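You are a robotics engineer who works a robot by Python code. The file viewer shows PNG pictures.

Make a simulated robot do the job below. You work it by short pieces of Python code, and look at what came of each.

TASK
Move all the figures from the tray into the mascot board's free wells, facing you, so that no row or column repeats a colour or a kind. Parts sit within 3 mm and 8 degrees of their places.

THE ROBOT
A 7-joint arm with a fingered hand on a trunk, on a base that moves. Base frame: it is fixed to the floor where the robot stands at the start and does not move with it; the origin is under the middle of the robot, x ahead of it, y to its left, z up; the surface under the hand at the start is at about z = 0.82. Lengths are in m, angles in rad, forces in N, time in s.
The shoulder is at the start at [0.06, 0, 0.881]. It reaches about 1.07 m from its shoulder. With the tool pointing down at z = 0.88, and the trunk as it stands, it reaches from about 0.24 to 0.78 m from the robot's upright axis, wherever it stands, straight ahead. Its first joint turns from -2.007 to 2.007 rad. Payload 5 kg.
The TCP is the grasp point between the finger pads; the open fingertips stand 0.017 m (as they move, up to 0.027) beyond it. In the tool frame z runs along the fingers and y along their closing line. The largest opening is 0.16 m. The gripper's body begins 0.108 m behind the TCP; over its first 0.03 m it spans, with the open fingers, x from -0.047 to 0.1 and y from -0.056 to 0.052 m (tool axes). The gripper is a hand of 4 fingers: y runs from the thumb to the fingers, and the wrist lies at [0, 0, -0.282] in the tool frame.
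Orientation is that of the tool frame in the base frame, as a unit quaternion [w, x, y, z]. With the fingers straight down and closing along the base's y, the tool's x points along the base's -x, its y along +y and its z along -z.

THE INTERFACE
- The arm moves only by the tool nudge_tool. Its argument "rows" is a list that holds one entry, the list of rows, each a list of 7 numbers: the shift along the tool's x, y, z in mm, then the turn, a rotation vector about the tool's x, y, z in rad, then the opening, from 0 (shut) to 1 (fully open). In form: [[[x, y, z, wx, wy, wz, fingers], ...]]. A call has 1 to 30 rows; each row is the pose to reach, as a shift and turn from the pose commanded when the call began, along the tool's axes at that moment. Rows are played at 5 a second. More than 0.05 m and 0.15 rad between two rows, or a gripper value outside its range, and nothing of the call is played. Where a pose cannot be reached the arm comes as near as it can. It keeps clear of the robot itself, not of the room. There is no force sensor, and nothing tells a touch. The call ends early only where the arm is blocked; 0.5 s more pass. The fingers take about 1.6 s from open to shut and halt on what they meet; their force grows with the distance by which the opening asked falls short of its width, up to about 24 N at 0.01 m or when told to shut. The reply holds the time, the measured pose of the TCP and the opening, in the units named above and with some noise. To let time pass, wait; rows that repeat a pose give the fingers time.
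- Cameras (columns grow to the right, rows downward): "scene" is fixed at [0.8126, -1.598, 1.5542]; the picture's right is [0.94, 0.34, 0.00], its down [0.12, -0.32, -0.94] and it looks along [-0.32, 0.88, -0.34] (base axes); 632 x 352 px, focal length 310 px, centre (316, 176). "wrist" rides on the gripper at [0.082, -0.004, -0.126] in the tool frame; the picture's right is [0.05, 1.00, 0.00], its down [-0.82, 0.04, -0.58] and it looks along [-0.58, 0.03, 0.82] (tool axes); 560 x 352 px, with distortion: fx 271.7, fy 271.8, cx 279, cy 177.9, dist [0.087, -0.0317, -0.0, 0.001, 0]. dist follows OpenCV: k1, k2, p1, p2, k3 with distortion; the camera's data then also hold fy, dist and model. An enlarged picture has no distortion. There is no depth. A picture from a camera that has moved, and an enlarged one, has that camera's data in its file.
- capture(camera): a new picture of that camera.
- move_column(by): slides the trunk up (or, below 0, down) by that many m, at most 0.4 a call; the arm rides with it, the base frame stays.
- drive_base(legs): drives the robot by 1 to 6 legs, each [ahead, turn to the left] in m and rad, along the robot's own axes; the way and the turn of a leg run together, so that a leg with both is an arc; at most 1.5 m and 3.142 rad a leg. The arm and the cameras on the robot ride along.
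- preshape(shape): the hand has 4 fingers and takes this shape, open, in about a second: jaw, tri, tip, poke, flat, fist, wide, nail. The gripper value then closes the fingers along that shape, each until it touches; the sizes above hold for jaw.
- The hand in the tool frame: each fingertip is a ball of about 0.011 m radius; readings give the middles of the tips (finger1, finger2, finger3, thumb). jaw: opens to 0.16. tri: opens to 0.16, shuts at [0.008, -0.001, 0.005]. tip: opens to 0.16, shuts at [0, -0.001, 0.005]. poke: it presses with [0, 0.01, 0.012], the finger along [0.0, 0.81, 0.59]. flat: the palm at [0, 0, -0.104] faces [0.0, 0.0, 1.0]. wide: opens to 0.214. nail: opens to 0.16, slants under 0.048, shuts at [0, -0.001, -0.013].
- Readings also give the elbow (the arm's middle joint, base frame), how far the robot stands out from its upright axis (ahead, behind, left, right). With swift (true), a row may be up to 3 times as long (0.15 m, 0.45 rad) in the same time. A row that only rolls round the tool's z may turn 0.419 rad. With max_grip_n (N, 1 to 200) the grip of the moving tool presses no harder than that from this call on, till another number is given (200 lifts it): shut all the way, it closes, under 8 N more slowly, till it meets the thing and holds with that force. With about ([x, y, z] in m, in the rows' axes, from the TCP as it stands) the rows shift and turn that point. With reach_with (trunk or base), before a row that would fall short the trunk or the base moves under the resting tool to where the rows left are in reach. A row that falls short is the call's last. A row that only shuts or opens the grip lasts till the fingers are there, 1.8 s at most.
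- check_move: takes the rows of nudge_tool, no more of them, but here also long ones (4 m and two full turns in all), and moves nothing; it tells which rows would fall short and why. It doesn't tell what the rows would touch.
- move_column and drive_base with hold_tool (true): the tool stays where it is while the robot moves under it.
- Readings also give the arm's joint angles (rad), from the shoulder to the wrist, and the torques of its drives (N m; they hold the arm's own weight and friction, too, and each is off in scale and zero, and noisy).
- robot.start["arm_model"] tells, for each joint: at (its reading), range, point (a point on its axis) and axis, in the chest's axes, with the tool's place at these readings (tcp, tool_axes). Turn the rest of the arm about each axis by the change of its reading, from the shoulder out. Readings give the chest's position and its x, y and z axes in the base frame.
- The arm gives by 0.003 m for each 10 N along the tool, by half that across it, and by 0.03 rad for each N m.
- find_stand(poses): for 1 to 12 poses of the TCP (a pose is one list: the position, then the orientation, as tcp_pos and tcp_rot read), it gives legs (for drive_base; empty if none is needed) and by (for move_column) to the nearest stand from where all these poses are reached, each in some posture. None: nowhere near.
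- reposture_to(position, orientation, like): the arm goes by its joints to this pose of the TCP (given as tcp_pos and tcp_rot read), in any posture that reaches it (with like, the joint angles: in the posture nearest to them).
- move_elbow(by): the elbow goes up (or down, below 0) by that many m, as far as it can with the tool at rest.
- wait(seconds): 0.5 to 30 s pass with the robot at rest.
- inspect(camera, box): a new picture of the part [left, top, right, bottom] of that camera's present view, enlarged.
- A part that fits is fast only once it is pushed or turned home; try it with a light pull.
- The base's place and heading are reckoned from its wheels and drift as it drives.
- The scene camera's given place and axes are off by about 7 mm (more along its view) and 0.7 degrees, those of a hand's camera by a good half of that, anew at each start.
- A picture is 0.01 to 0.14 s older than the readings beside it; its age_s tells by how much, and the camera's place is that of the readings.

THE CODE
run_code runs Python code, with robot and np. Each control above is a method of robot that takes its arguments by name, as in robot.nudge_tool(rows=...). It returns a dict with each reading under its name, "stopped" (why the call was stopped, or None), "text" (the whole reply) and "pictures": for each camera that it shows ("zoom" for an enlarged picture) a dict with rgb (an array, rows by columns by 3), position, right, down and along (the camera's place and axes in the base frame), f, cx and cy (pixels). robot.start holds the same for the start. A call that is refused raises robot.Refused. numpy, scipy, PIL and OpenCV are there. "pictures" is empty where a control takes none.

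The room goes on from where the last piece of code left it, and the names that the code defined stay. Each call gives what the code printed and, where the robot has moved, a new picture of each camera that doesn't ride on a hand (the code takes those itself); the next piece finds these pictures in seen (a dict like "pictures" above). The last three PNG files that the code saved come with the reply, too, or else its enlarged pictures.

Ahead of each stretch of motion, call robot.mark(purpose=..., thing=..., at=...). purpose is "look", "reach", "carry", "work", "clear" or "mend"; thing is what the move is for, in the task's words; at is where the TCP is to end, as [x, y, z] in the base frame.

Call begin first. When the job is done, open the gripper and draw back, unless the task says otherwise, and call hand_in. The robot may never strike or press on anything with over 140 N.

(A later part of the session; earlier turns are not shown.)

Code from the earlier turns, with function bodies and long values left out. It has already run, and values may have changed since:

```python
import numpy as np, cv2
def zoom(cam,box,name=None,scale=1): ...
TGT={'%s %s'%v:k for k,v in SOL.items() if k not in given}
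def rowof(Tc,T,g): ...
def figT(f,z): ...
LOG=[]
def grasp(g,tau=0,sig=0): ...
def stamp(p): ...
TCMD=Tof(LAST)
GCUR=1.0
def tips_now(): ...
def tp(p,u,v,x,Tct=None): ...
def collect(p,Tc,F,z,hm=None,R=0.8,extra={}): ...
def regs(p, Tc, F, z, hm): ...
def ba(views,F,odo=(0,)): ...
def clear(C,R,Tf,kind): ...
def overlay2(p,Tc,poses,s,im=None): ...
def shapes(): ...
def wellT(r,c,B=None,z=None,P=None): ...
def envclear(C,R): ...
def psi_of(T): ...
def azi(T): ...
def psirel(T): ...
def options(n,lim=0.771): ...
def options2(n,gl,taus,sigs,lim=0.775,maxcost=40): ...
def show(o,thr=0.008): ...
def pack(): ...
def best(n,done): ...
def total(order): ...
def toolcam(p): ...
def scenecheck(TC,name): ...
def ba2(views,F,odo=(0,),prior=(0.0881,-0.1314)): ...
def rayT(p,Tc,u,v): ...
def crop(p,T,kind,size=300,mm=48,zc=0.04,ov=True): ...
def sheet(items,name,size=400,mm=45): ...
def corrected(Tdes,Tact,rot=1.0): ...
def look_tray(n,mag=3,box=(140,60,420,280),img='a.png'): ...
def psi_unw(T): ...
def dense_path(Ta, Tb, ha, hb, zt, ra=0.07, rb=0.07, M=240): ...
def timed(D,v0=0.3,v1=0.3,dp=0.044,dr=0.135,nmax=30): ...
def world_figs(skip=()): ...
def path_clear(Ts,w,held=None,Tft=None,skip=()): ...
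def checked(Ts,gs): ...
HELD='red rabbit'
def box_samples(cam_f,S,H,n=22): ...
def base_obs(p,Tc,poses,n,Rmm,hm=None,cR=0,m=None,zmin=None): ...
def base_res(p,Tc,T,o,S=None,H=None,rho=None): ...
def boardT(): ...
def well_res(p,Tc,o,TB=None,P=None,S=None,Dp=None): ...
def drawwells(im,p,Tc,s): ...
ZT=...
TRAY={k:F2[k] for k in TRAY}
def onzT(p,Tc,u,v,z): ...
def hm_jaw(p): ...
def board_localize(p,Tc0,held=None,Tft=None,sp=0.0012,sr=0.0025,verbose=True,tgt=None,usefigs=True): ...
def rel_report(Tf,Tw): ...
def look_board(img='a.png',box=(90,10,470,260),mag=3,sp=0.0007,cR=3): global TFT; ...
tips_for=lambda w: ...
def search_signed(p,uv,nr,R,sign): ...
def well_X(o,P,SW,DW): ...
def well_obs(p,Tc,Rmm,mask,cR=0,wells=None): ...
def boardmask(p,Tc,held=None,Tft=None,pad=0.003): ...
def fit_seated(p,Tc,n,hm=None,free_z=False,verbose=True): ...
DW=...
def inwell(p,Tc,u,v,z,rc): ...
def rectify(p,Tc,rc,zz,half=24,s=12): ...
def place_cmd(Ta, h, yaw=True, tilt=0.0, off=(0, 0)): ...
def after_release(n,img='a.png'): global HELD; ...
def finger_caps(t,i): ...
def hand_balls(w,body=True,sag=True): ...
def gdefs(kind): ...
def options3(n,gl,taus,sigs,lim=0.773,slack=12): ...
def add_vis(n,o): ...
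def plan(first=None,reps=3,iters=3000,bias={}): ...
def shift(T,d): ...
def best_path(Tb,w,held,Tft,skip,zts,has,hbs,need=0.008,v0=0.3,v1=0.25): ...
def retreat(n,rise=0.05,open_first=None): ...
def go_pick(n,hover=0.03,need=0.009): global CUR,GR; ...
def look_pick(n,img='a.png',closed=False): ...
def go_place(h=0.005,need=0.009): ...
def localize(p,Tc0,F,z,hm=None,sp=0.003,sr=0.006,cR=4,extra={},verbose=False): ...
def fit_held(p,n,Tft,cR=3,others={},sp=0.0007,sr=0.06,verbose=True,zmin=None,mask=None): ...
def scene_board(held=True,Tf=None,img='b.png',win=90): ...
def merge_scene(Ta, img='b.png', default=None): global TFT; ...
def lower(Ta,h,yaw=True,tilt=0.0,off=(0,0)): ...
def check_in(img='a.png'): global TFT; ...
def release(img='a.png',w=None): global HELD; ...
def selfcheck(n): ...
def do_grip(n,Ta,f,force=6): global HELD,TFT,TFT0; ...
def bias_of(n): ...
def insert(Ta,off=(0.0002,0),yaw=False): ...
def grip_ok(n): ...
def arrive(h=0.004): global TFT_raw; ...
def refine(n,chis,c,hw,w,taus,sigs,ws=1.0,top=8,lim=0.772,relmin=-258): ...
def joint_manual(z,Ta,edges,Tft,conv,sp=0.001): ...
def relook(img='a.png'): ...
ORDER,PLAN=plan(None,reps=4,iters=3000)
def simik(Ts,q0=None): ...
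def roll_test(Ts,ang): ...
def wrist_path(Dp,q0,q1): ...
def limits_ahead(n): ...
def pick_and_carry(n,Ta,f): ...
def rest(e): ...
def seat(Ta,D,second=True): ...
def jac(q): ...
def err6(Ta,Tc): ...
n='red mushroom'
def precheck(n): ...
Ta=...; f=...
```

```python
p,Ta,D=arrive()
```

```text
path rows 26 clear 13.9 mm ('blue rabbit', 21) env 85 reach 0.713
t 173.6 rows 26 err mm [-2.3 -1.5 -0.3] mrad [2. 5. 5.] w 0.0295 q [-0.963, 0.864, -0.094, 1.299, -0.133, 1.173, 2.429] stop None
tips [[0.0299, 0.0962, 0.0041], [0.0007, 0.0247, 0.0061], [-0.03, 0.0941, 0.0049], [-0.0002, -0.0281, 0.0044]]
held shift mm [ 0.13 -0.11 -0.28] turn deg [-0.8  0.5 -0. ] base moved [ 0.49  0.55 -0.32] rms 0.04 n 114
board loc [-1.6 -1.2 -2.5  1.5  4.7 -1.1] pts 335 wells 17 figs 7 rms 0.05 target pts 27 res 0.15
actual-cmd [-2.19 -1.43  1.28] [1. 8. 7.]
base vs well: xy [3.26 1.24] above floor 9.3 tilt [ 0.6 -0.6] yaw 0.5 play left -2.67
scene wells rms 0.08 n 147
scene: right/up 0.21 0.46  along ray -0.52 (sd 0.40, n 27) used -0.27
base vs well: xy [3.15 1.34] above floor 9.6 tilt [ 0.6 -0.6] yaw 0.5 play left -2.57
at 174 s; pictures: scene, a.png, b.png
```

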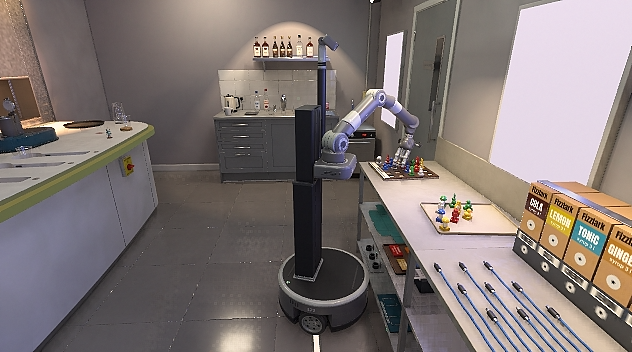

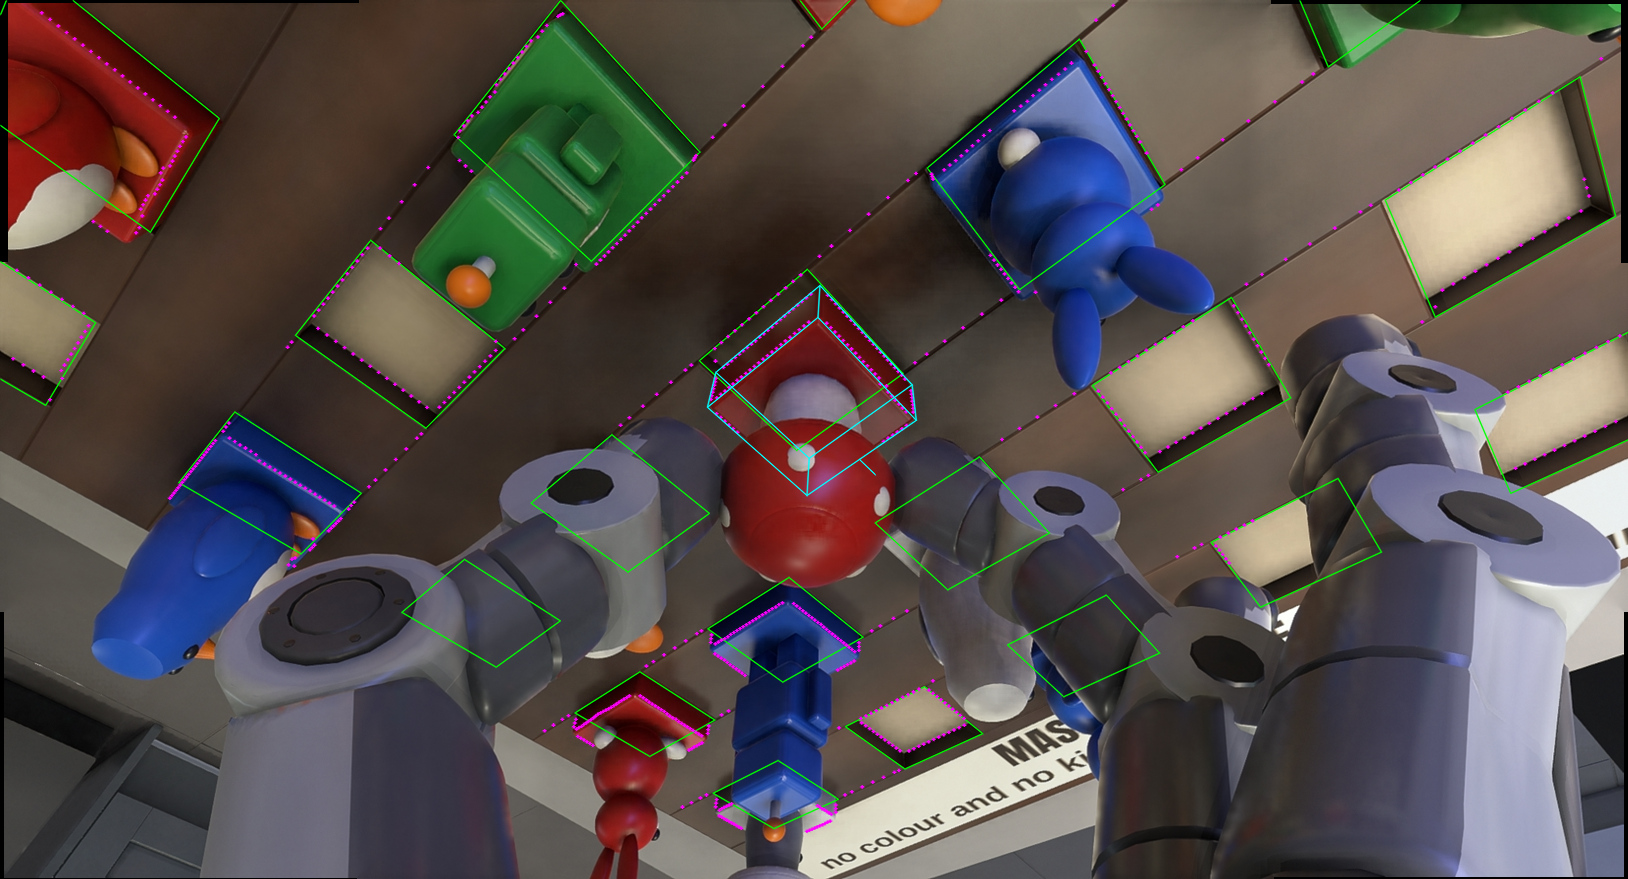

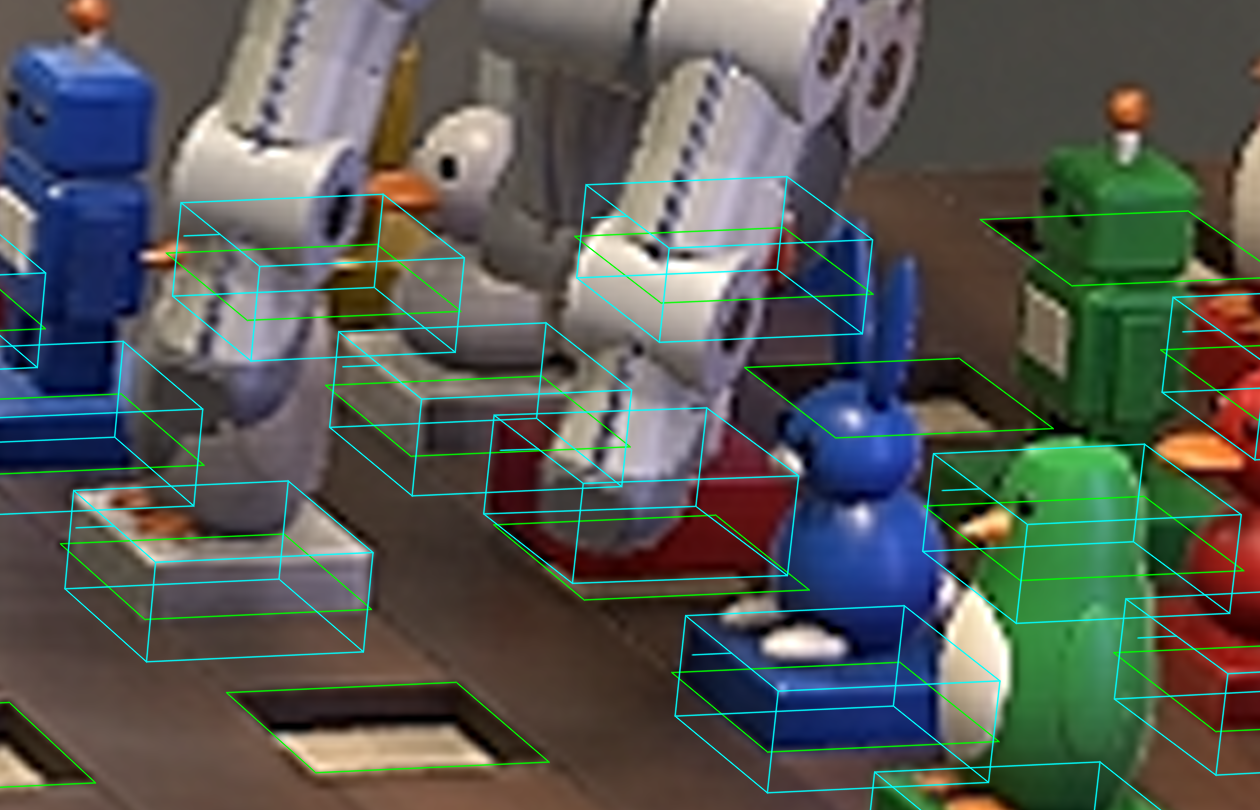

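```python
np.set_printoptions(linewidth=200,suppress=True)
for i in range(1,len(LOG)):
    a,b=LOG[i-1],LOG[i];d=err6(b[0],a[0])
    if np.linalg.norm(d[:3])>0.014 or a[0][1,3]<0.4: continue
    J=jac(a[2]);W=np.diag([1,1,1,.3,.3,.3]);dq=np.linalg.pinv(W@J)@(W@d)
    act=b[2]-a[2];dm=err6(b[1],a[1])
    print(i,'cmd',np.round(d[:3]*1e3,1),'meas',np.round(dm[:3]*1e3,1),'byq',np.round((J@act)[:3]*1e3,1),'dq',np.round(dq*1e3).astype(int),'act',np.round(act*1e3).astype(int))
Tb=place_cmd(Ta,DW+0.0012,False,0,(0,0));d=err6(Tb,TCMD);J=jac(LOG[-1][2]);print(np.round(d*1e3,1),np.round(np.linalg.pinv(W@J)@(W@d)*1e3,1));print(np.round(J[:3]*1e3))
```

```text
6 cmd [ -0.1   1.4 -11.1] meas [  0.    2.  -12.3] byq [  0.6   1.4 -11. ] dq [ -3  18  -2  -3  -1 -17   6] act [ -2  19  -2  -6  -1 -14  -2]
7 cmd [-0.4  0.4 -5.4] meas [-0.6  0.9 -4.6] byq [-0.5  0.9 -4. ] dq [-1  8 -1  0  0 -9  5] act [-3  7 -2 -3  0 -5  4]
8 cmd [ 0.   0.  -3.7] meas [ 0.3 -0.6 -3. ] byq [ 0.4 -0.  -4. ] dq [ 0  5 -1  1  0 -7  3] act [ 1  5  0  2  0 -9  3]
13 cmd [  0.2  -0.5 -12.5] meas [  1.   -0.3 -12. ] byq [  1.9  -0.2 -13.5] dq [  1  13   0   8   2 -25  13] act [  3  18   0   2   2 -23   7]
18 cmd [ 0.5  1.1 -1.8] meas [-0.1  0.7 -2.1] byq [ 1.2  1.1 -2.4] dq [  3   9   0 -14  -1   8   1] act [  3   9   0 -12   0   3  -1]
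19 cmd [-0.7 -0.2 -7.9] meas [-0.6 -1.  -6.5] byq [-1.7  0.3 -7.1] dq [ -1   7   3   6   7 -17  12] act [ -2   5   4   8   7 -17  12]
24 cmd [-1.   1.5 -2.7] meas [-2.4  2.  -3.1] byq [-2.9  2.6 -3.2] dq [-2  6  0 -5  2 -2  7] act [-4  7  1 -5  2 -3  5]
25 cmd [ 0.7 -0.7 -7.4] meas [ 1.4 -0.4 -7.8] byq [ 2.1 -1.6 -7.2] dq [  2   8   2   4   6 -15   3] act [  4   8   2   4   5 -14   2]
30 cmd [-0.4 -0.3 -4.3] meas [-0.4  0.  -5.1] byq [-0.5 -1.3 -5. ] dq [-2  7 -2  1 -7  5  8] act [-2  7 -3  4 -9  7  9]
31 cmd [ 0.3  0.4 -7.8] meas [ 0.2 -0.4 -8.6] byq [-0.   1.3 -7.9] dq [ -3  16  -4  -3 -11   8  11] act [ -4  16  -4  -4 -12   9  10]
36 cmd [ 2.7  0.8 -1.1] meas [ 3.  -0.2 -1.5] byq [ 5.1  0.8 -0.3] dq [  3   7  -1 -10   1   4   2] act [ 2  5 -4 -7  1 -5  8]
37 cmd [-1.3 -0.3 -1.2] meas [-0.4  0.1  0.3] byq [-1.4 -0.9 -1. ] dq [-2  0  0  4  2 -5  2] act [-2 -2  0  7  2 -6  2]
38 cmd [-0.5  0.3 -7.7] meas [-0.1  0.7 -7.5] byq [ 0.4  1.1 -7.5] dq [  1  11   3   2   8 -15   4] act [  2  14   2  -4   9 -10   2]
43 cmd [-0.5 -1.2 -0.9] meas [ 0.6 -2.1  0.9] byq [-0.4 -1.9  0.8] dq [-3  0 -3  4  1 -2  6] act [ 0 -6  0  9  1 -5  0]
44 cmd [-0.1  0.2 -9. ] meas [-0.4 -0.5 -9.3] byq [-0.9 -0.3 -9.4] dq [  1  14   2   1   6 -17   8] act [ -2  13   0   5   6 -20   9]
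49 cmd [ 0.6 -0.2 -8.1] meas [ 0.5 -1.5 -8.4] byq [ 0.5 -0.5 -6.6] dq [ -1  12  -3   1   0 -14   2] act [  0   8  -3   4   2 -16   3]
54 cmd [ 0.4 -0.6 -4. ] meas [-0.7  0.  -3.7] byq [-0.5 -1.4 -5. ] dq [-2  6 -4  2 -4 -9  4] act [-2  7 -4  4 -4 -9 -2]
55 cmd [ 0.1 -0.2 -7.2] meas [ 0.4 -1.3 -6.4] byq [ 0.4  0.  -6.5] dq [ -7  12  -9   2  -7 -15  13] act [ -5  10  -8   3  -7 -17  12]
[ 2.1  2.7 -1.6  0.   0.   0. ] [  1.1  10.8  -0.1 -16.2  -1.9   6.6  -1.8]
[[ 574. -120. -535. -230. -184. -204.   -0.]
 [-337. -214.  310. -404.  148. -133.    0.]
 [   0. -665.  -11. -345.   20.   11.    0.]]
at 174 s; pictures: none, as the robot has not moved
```

```python
Rw=wellT(*TGT[HELD])[:3,:3]
off=-(Rw.T@np.array([1.4e-3,0.5e-3,0]))[:2];print(off*1e3)
lower(Ta,DW+0.0012,off=off)
p,Ta,D=relook('c.png')
```

```text
[ 1.4695 -0.2248]
t 174.5 rows 3 err mm [-1.6 -0.2  0.1] mrad [2. 6. 6.] w 0.0295 q [-0.967, 0.874, -0.096, 1.285, -0.131, 1.178, 2.438] stop None
board loc [ 0.5 -0.3 -2.   1.3 -1.5 -1.1] pts 388 wells 18 figs 8 rms 0.04 target pts 36 res 0.09
actual-cmd [-1.6  -1.43  2.03]
pinch check: moved [-0.07  0.02  0.07]
base vs well: xy [ 0.8  -0.05] above floor 8.7 tilt [ 0.5 -0.5] yaw -0.1 play left -0.11
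at 174 s; pictures: scene, c.png
```

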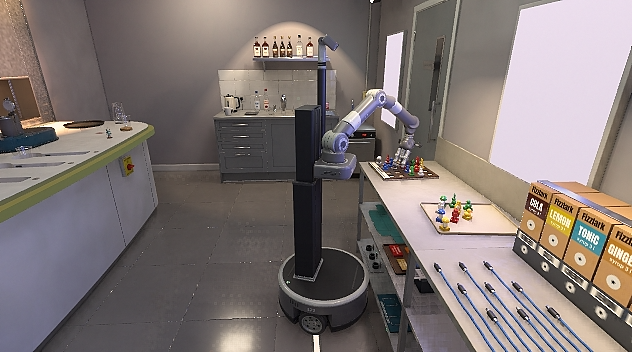

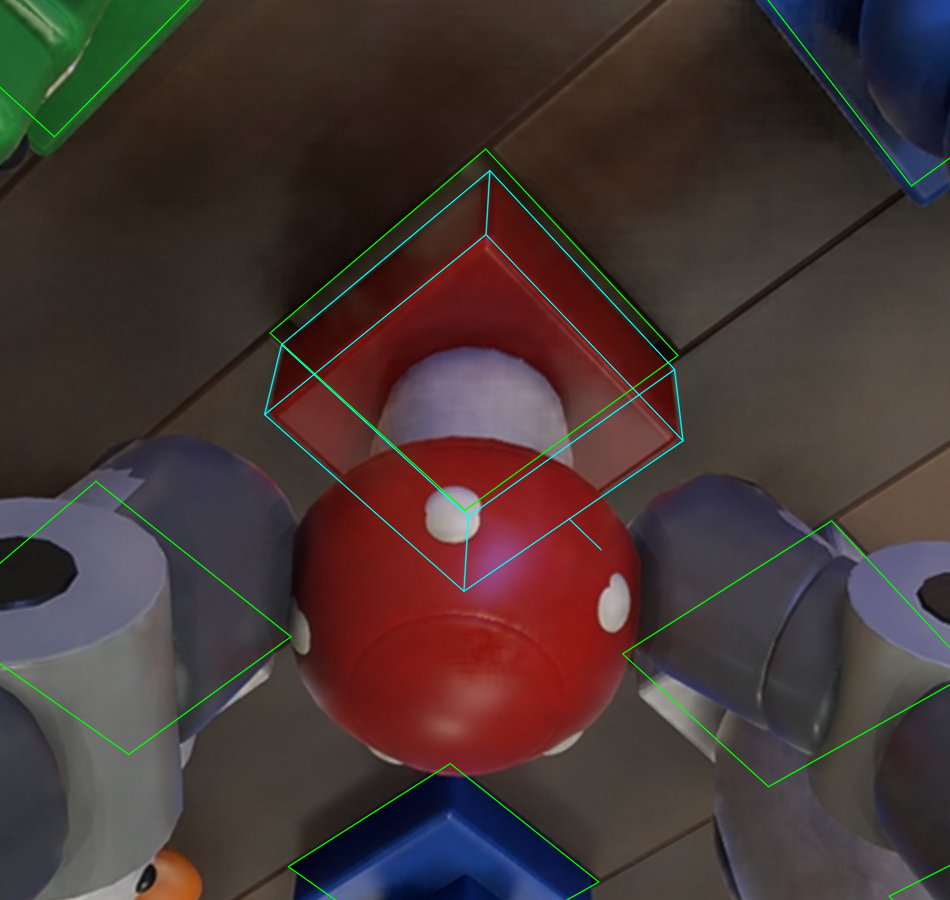

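```python
ok,Ta,D=seat(Ta,D,second=False)
```

```text
t 175.5 rows 4 err mm [-1.6 -0.2 -0.3] mrad [4. 5. 6.] w 0.0295 q [-0.965, 0.888, -0.096, 1.281, -0.124, 1.164, 2.44] stop None
board loc [ 0.7 -0.7 -2.5  1.4 -0.2  0.3] pts 303 wells 17 figs 9 rms 0.04 
if it has not moved in the pinch: base vs well: xy [-0.35 -0.42] above floor 0.6 tilt [ 0.5 -0.4] yaw -0.1 play left 0.27
held shift mm [0.02 0.01 0.11] turn deg [ 0.1  0.2 -0. ] base moved [ 0.13 -0.06  0.1 ] rms 0.01 n 63
base vs well: xy [-0.48 -0.38] above floor 0.5 tilt [ 0.5 -0.3] yaw -0.1 play left 0.23
seated tilt 0.6
at 176 s; pictures: scene, a.png
```

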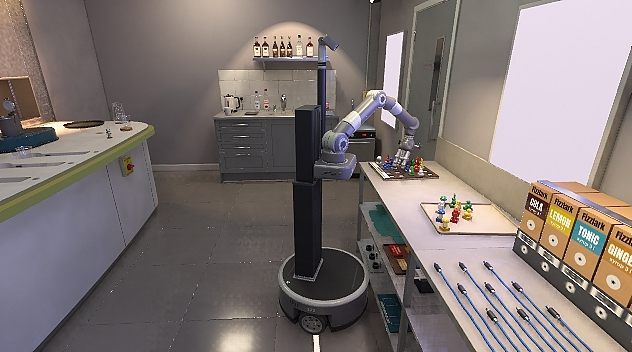

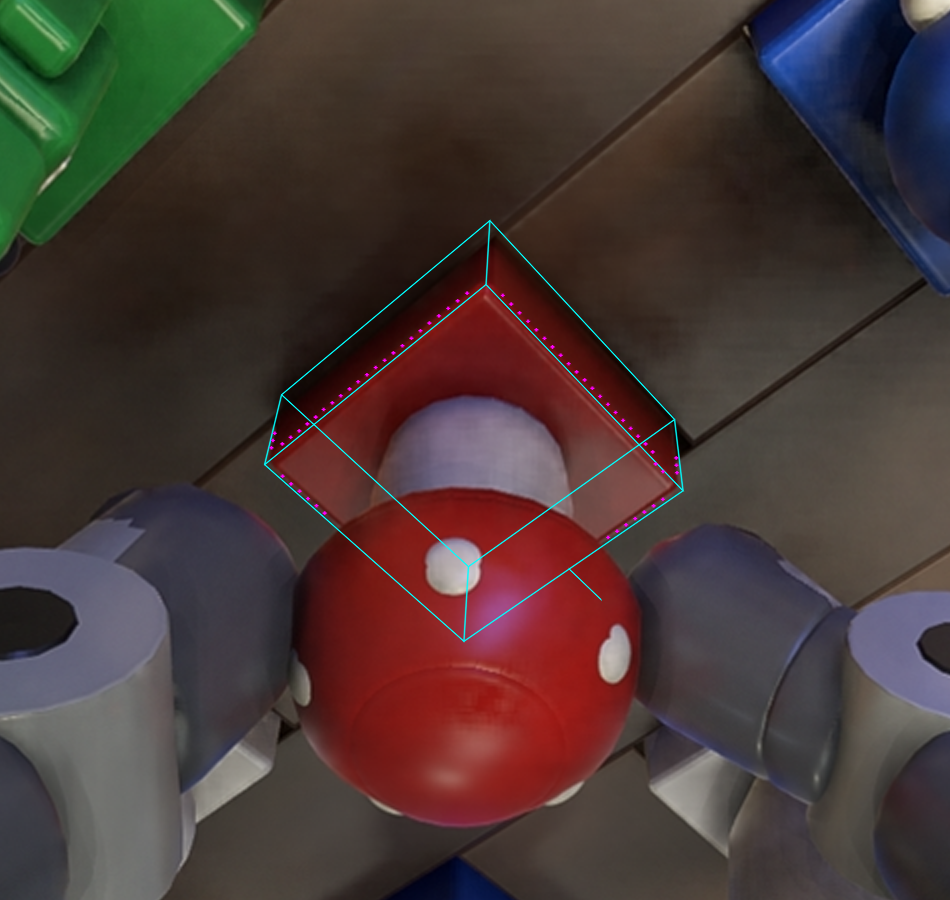

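```python
p=release('c.png')
n='yellow mushroom'
o=PLAN[n];print(o['g'],o['tau'],o['sig'],o['pa'],o['pb'],o['ya'],o['yb'],psi_unw(TCMD))
print(limits_ahead(n))
print(precheck(n))
```

```text
t 177.6 rows 4 err mm [-2.8  2.   1.7] mrad [4. 5. 6.] w 0.0422 q [-0.956, 0.836, -0.082, 1.265, -0.173, 1.241, 2.435] stop None
board loc [ 0.  -0.5 -2.9 -0.2  1.8 -3. ] pts 455 wells 17 figs 9 rms 0.06 
red mushroom in well: xy [-0.39 -0.8 ] z 0.02 yaw 0.2 n 59 rms 0.02
red mushroom in well: xy [-0.38 -0.81] z 0.00 yaw 0.2 n 59 rms 0.02
(225, (0, 0, 46), 17.1, 45, 0) 0 0 -167.79137737049965 -78.0795563054314 -3.2650557862124514 -0.29056407349538027 -3.439467451603258
joints ahead: q5 -0.87..-0.08 q6 1.04..1.71 q7 -0.62..2.43
True
whole way in reach: True
True
at 178 s; pictures: scene, c.png
```

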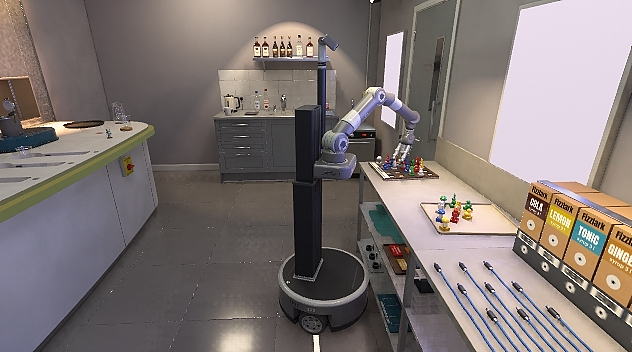

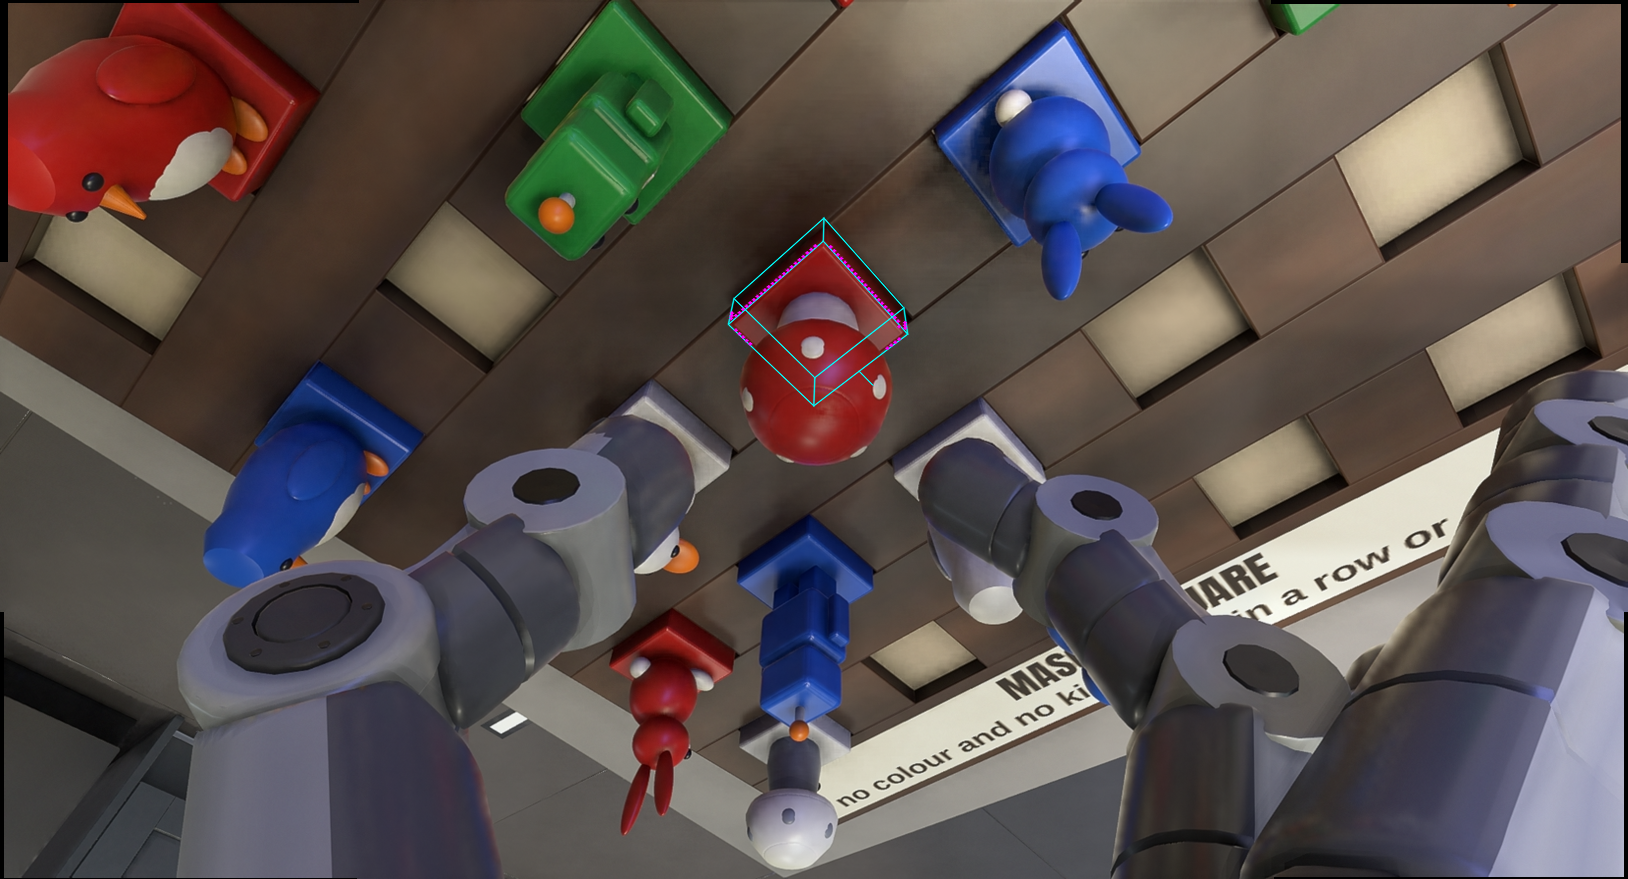

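```python
go_pick(n)
p,Ta,f=look_pick(n)
```

```text
path rows 24 clear 23.6 mm ('red mushroom', 0) env 157 reach 0.678
t 182.9 rows 24 err mm [-0.1  0.1 -1.1] mrad [4. 6. 5.] w 0.0424 q [0.276, 0.808, -0.25, 1.391, -0.089, 1.141, 0.901] stop None
loc 4 [ 1.  -0.3 -0.9  0.4  0.7 -0.9] rms 0.05
fig vs map [-0.03  0.09  0.09] rms 0.04 n 110 actual-cmd [ 0.2 -1.  -0.9] [4. 5. 4.]
at 183 s; pictures: scene, a.png
```

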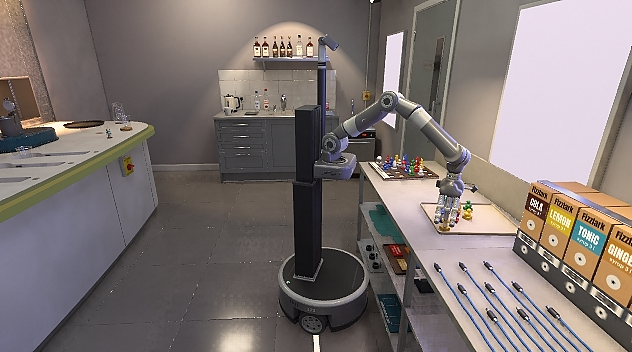

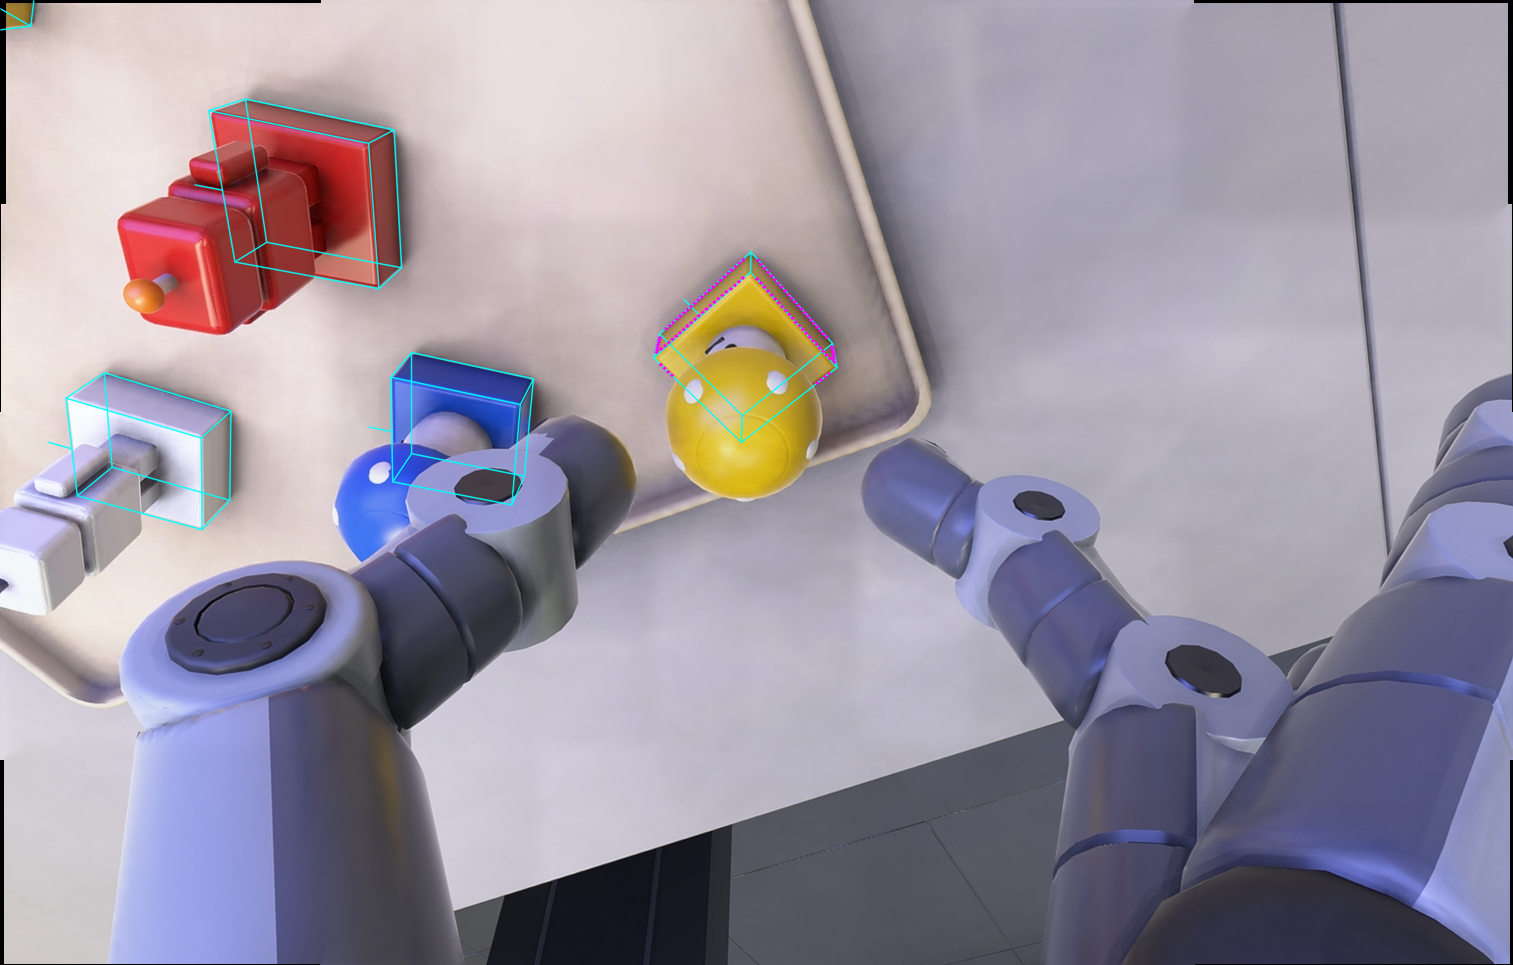

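```python
p,Ta,D=pick_and_carry(n,Ta,f)
```

```text
t 185.3 rows 5 err mm [-0.4  0.7 -0.6] mrad [-2.  5.  4.] w 0.0322 q [0.269, 0.845, -0.246, 1.41, -0.061, 1.07, 0.925] stop None
tips [[0.0292, 0.1125, -0.0044], [0.0002, 0.0249, 0.0065], [-0.0301, 0.1122, -0.0045], [-0.0002, -0.0284, 0.0052]]
loc 3 [ 1.3 -1.5 -1.2  1.2  0.4  0.6] rms 0.04
fig vs map [-0.08  1.59 -0.05] rms 0.04 n 112 actual-cmd [-0.1  0.4 -1.7] [-0.  6.  3.]
pinch point in tool [ 0.29 -0.69  3.96]
held shift mm [-0.16 -0.22 -0.33] turn deg [-0.3  0.4 -0.1] base moved [ 0.18  0.03 -0.34] rms 0.02 n 111
grip: off [ 0.1 -0.4 -1.2] turned 0.6 width 0.0322
path rows 29 clear 16.4 mm ('green robot', 24) env 155 reach 0.768
t 191.6 rows 29 err mm [-2.1 -0.2  0.9] mrad [-2.  0. -1.] w 0.0302 q [-0.859, 1.208, 0.374, 0.661, -0.831, 1.566, -0.552] stop None
tips [[0.0306, 0.0952, 0.0051], [0.0002, 0.0249, 0.0065], [-0.03, 0.0952, 0.0039], [-0.0002, -0.0284, 0.0052]]
held shift mm [ 0.07  0.05 -0.11] turn deg [-1.   0.3 -0. ] base moved [ 0.31  0.84 -0.11] rms 0.02 n 112
board loc [ 2.3  1.2 -1.7 -1.1 -0.3 -0.8] pts 265 wells 14 figs 7 rms 0.03 target pts 22 res 0.05
actual-cmd [-0.39  0.4   2.53] [-1. -0.  1.]
base vs well: xy [ 0.09 -0.76] above floor 10.4 tilt [-0.9  0.5] yaw 0.1 play left -0.06
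scene wells rms 0.08 n 139
scene: base hidden, used 1.30
base vs well: xy [-0.35 -0.36] above floor 9.3 tilt [-0.9  0.5] yaw 0.1 play left 0.34
at 192 s; pictures: scene, c.png, a.png, b.png
```

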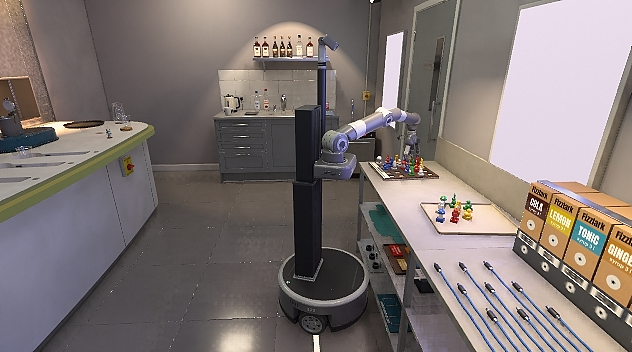

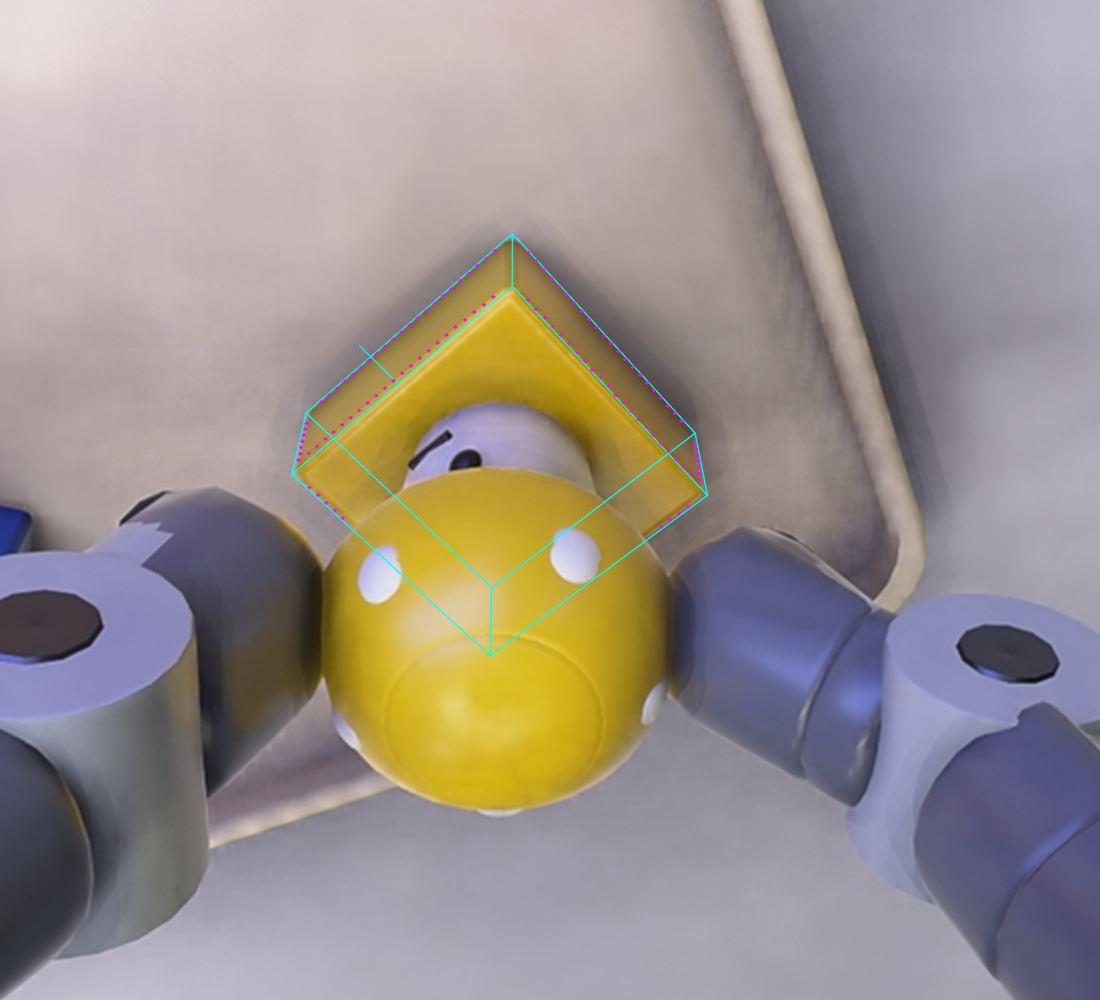

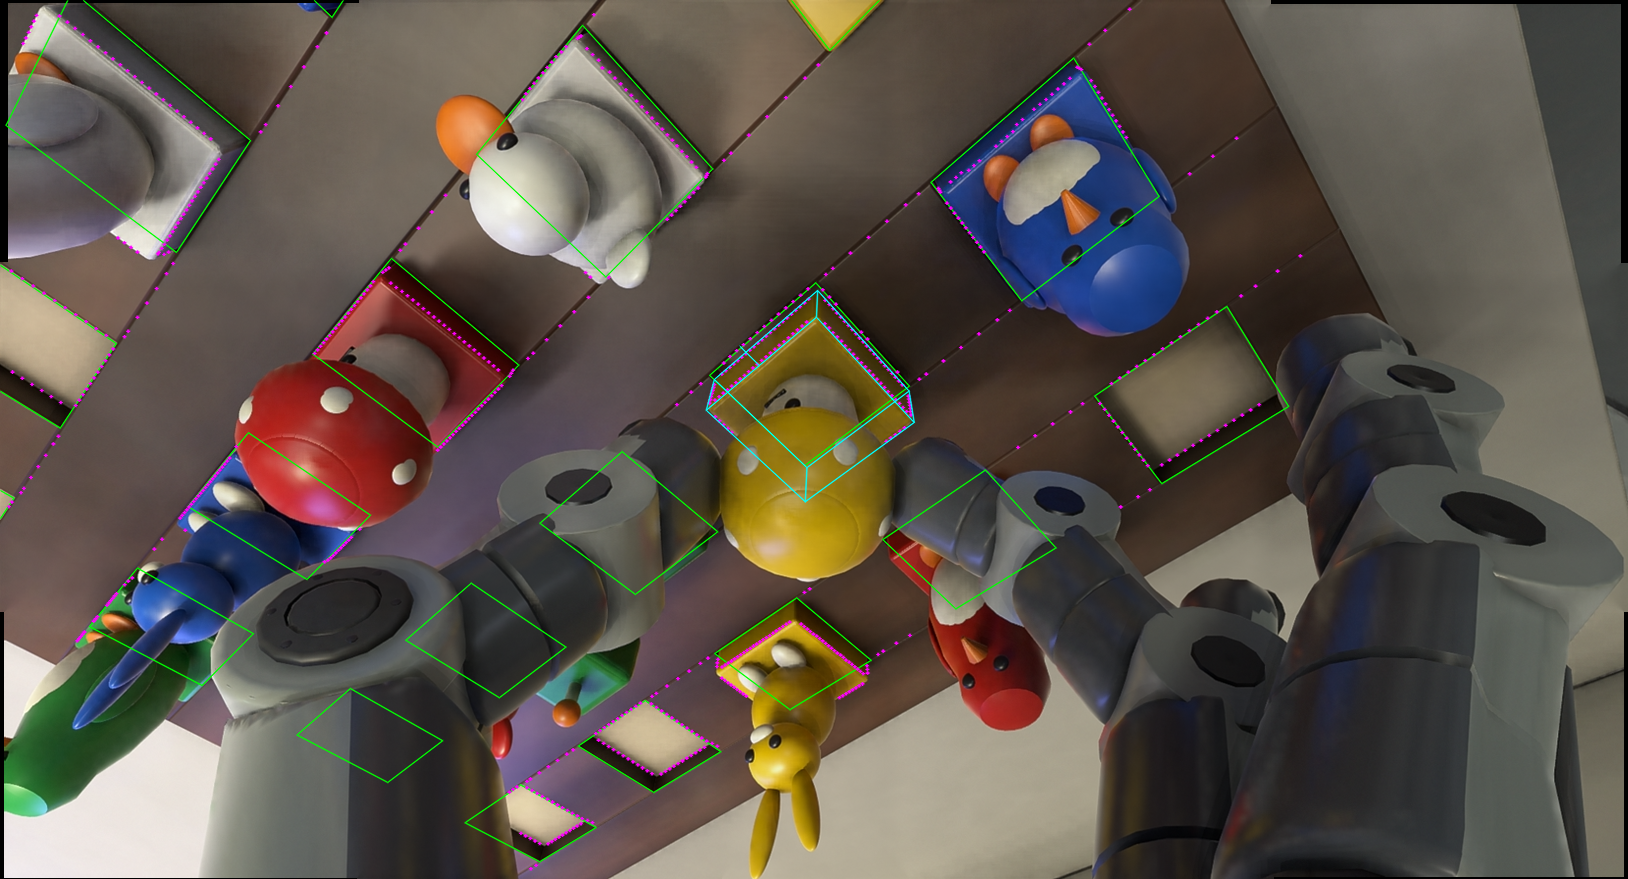

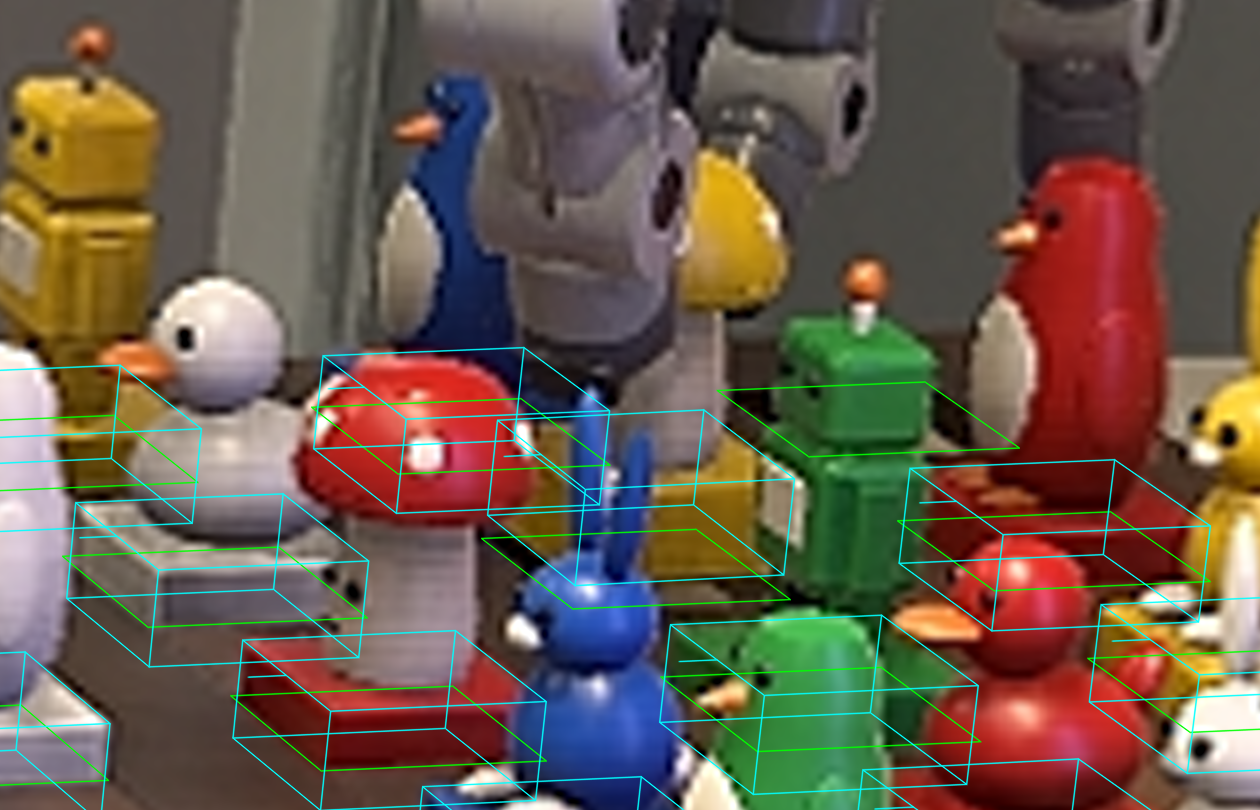

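```python
ok,Ta,D=seat(Ta,D)
```

```text
t 192.8 rows 4 err mm [-2.2 -1.3  0.3] mrad [ 0.  2. -1.] w 0.0302 q [-0.855, 1.215, 0.375, 0.674, -0.826, 1.543, -0.541] stop None
board loc [ 1.1  1.6  0.  -1.1  0.8 -0.2] pts 234 wells 13 figs 8 rms 0.03 
if it has not moved in the pinch: base vs well: xy [-0.22  1.07] above floor 0.3 tilt [-0.9  0.5] yaw 0.1 play left -0.36
held shift mm [ 0.12  0.19 -0.43] turn deg [0.2 0.7 0.2] base moved [ 0.72  0.05 -0.44] rms 0.04 n 60
base vs well: xy [0.25 0.52] above floor 0.7 tilt [-1.3 -0.2] yaw -0.2 play left 0.15
seated tilt 1.3
at 193 s; pictures: scene, a.png
```

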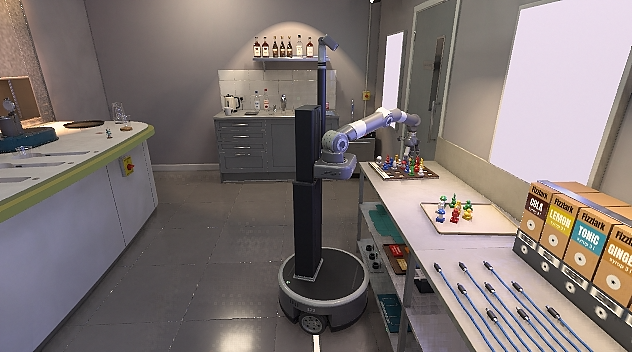

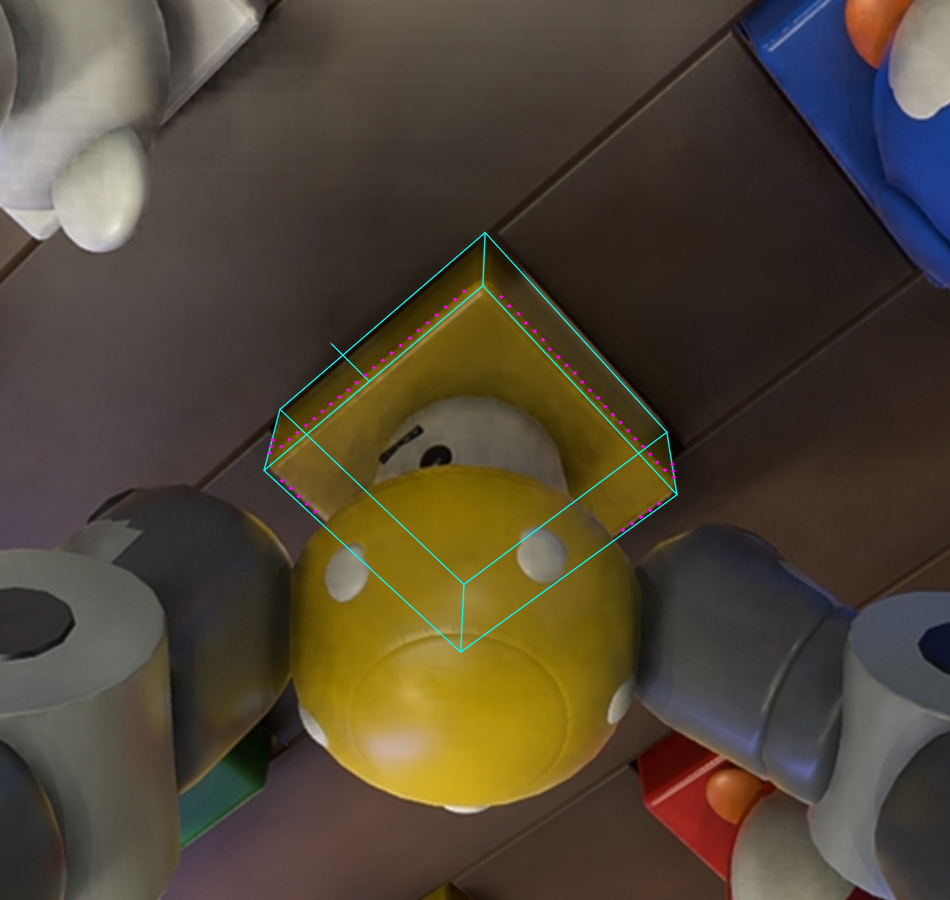

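```python
p=release('c.png')
n='yellow duck'
o=PLAN[n];print(o['g'],o['tau'],o['sig'],o['pa'],o['pb'],o['ya'],o['yb'],psi_unw(TCMD))
print(limits_ahead(n))
print(precheck(n))
```

```text
t 195.0 rows 4 err mm [-1.9 -0.1  2.6] mrad [ 0. -0. -1.] w 0.043 q [-0.867, 1.178, 0.36, 0.635, -0.836, 1.632, -0.588] stop None
board loc [ 1.9  1.9 -1.1 -0.7 -0.2 -1. ] pts 337 wells 15 figs 8 rms 0.03 
yellow mushroom in well: xy [0.39 0.55] z 0.34 yaw 0.1 n 57 rms 0.03
yellow mushroom in well: xy [0.28 0.66] z 0.00 yaw 0.1 n 57 rms 0.03
(75, (4.7, 0, 46.2), 9.7, 32, 1.5) 0 0 -47.39966088203357 -218.04540043678224 -0.9082184303426183 -2.908557951486875 -0.288179259821677
joints ahead: q5 -0.84..-0.23 q6 0.85..1.66 q7 -1.06..2.02
True
whole way in reach: True
True
at 195 s; pictures: scene, c.png
```

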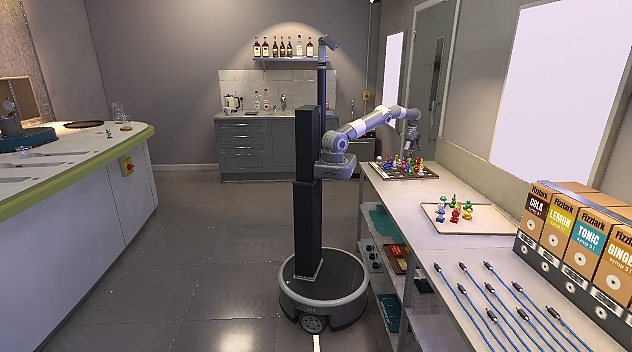

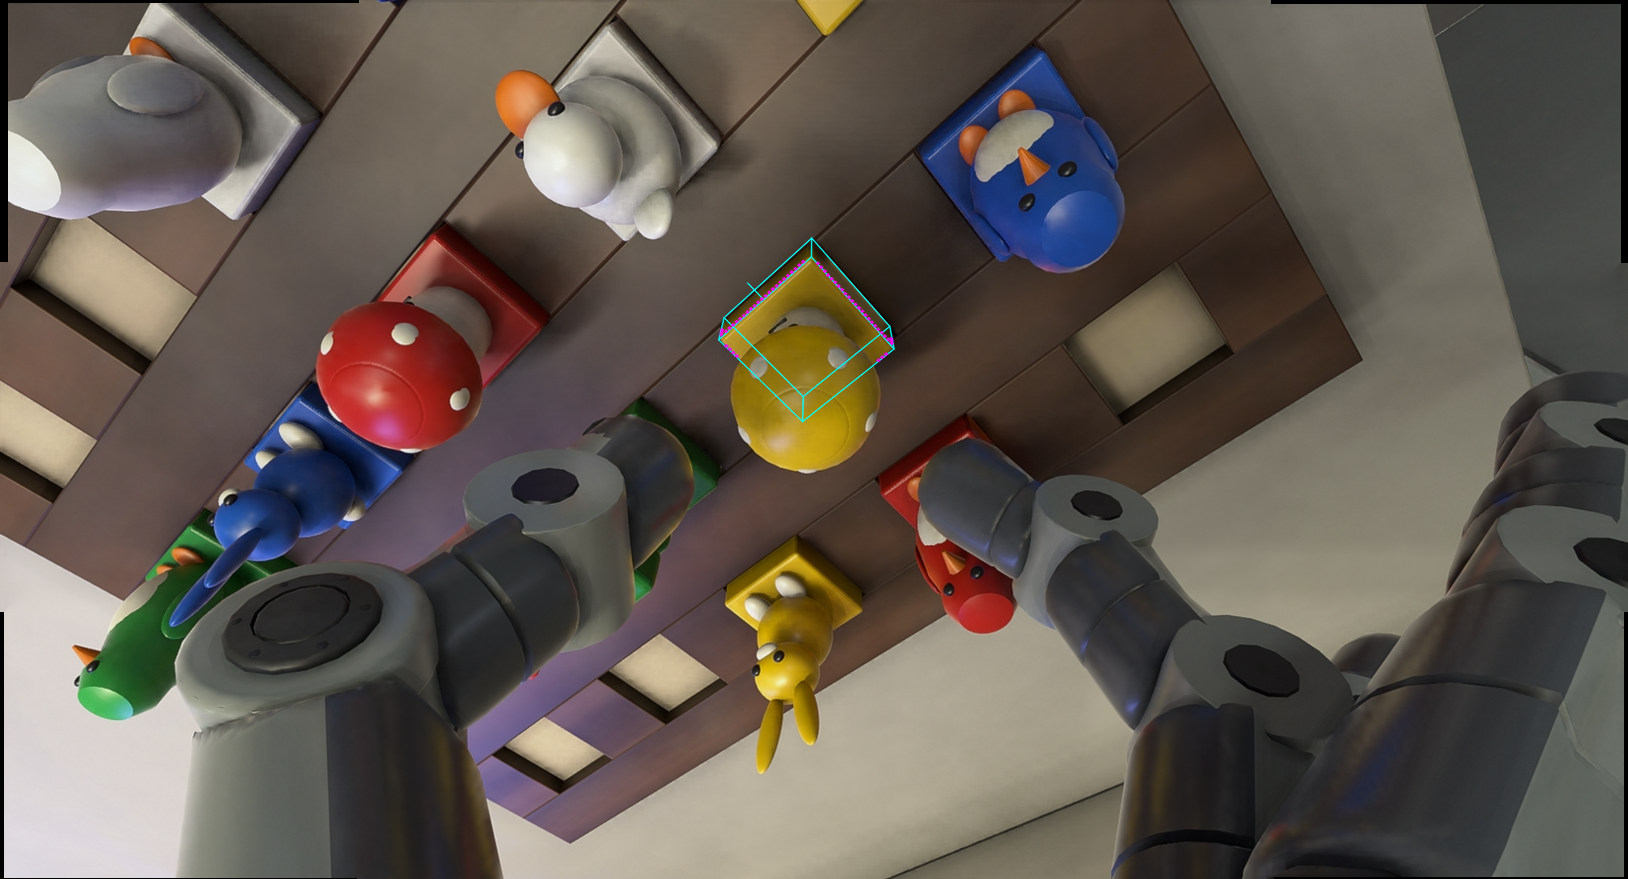

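```python
go_pick(n)
p,Ta,f=look_pick(n)
```

```text
path rows 23 clear 25.7 mm ('yellow mushroom', 0) env 97 reach 0.768
t 200.1 rows 23 err mm [-1.3  1.9  0.5] mrad [-2.  1.  3.] w 0.0331 q [0.286, 1.016, 0.23, 0.984, -0.602, 1.374, -1.035] stop None
loc 3 [ 1.6  0.3 -0.4 -0.3  0.5  1.7] rms 0.06
fig vs map [-0.19  0.07  0.15] rms 0.05 n 128 actual-cmd [0.8 0.9 1. ] [-4. -1.  3.]
at 200 s; pictures: scene, a.png
```

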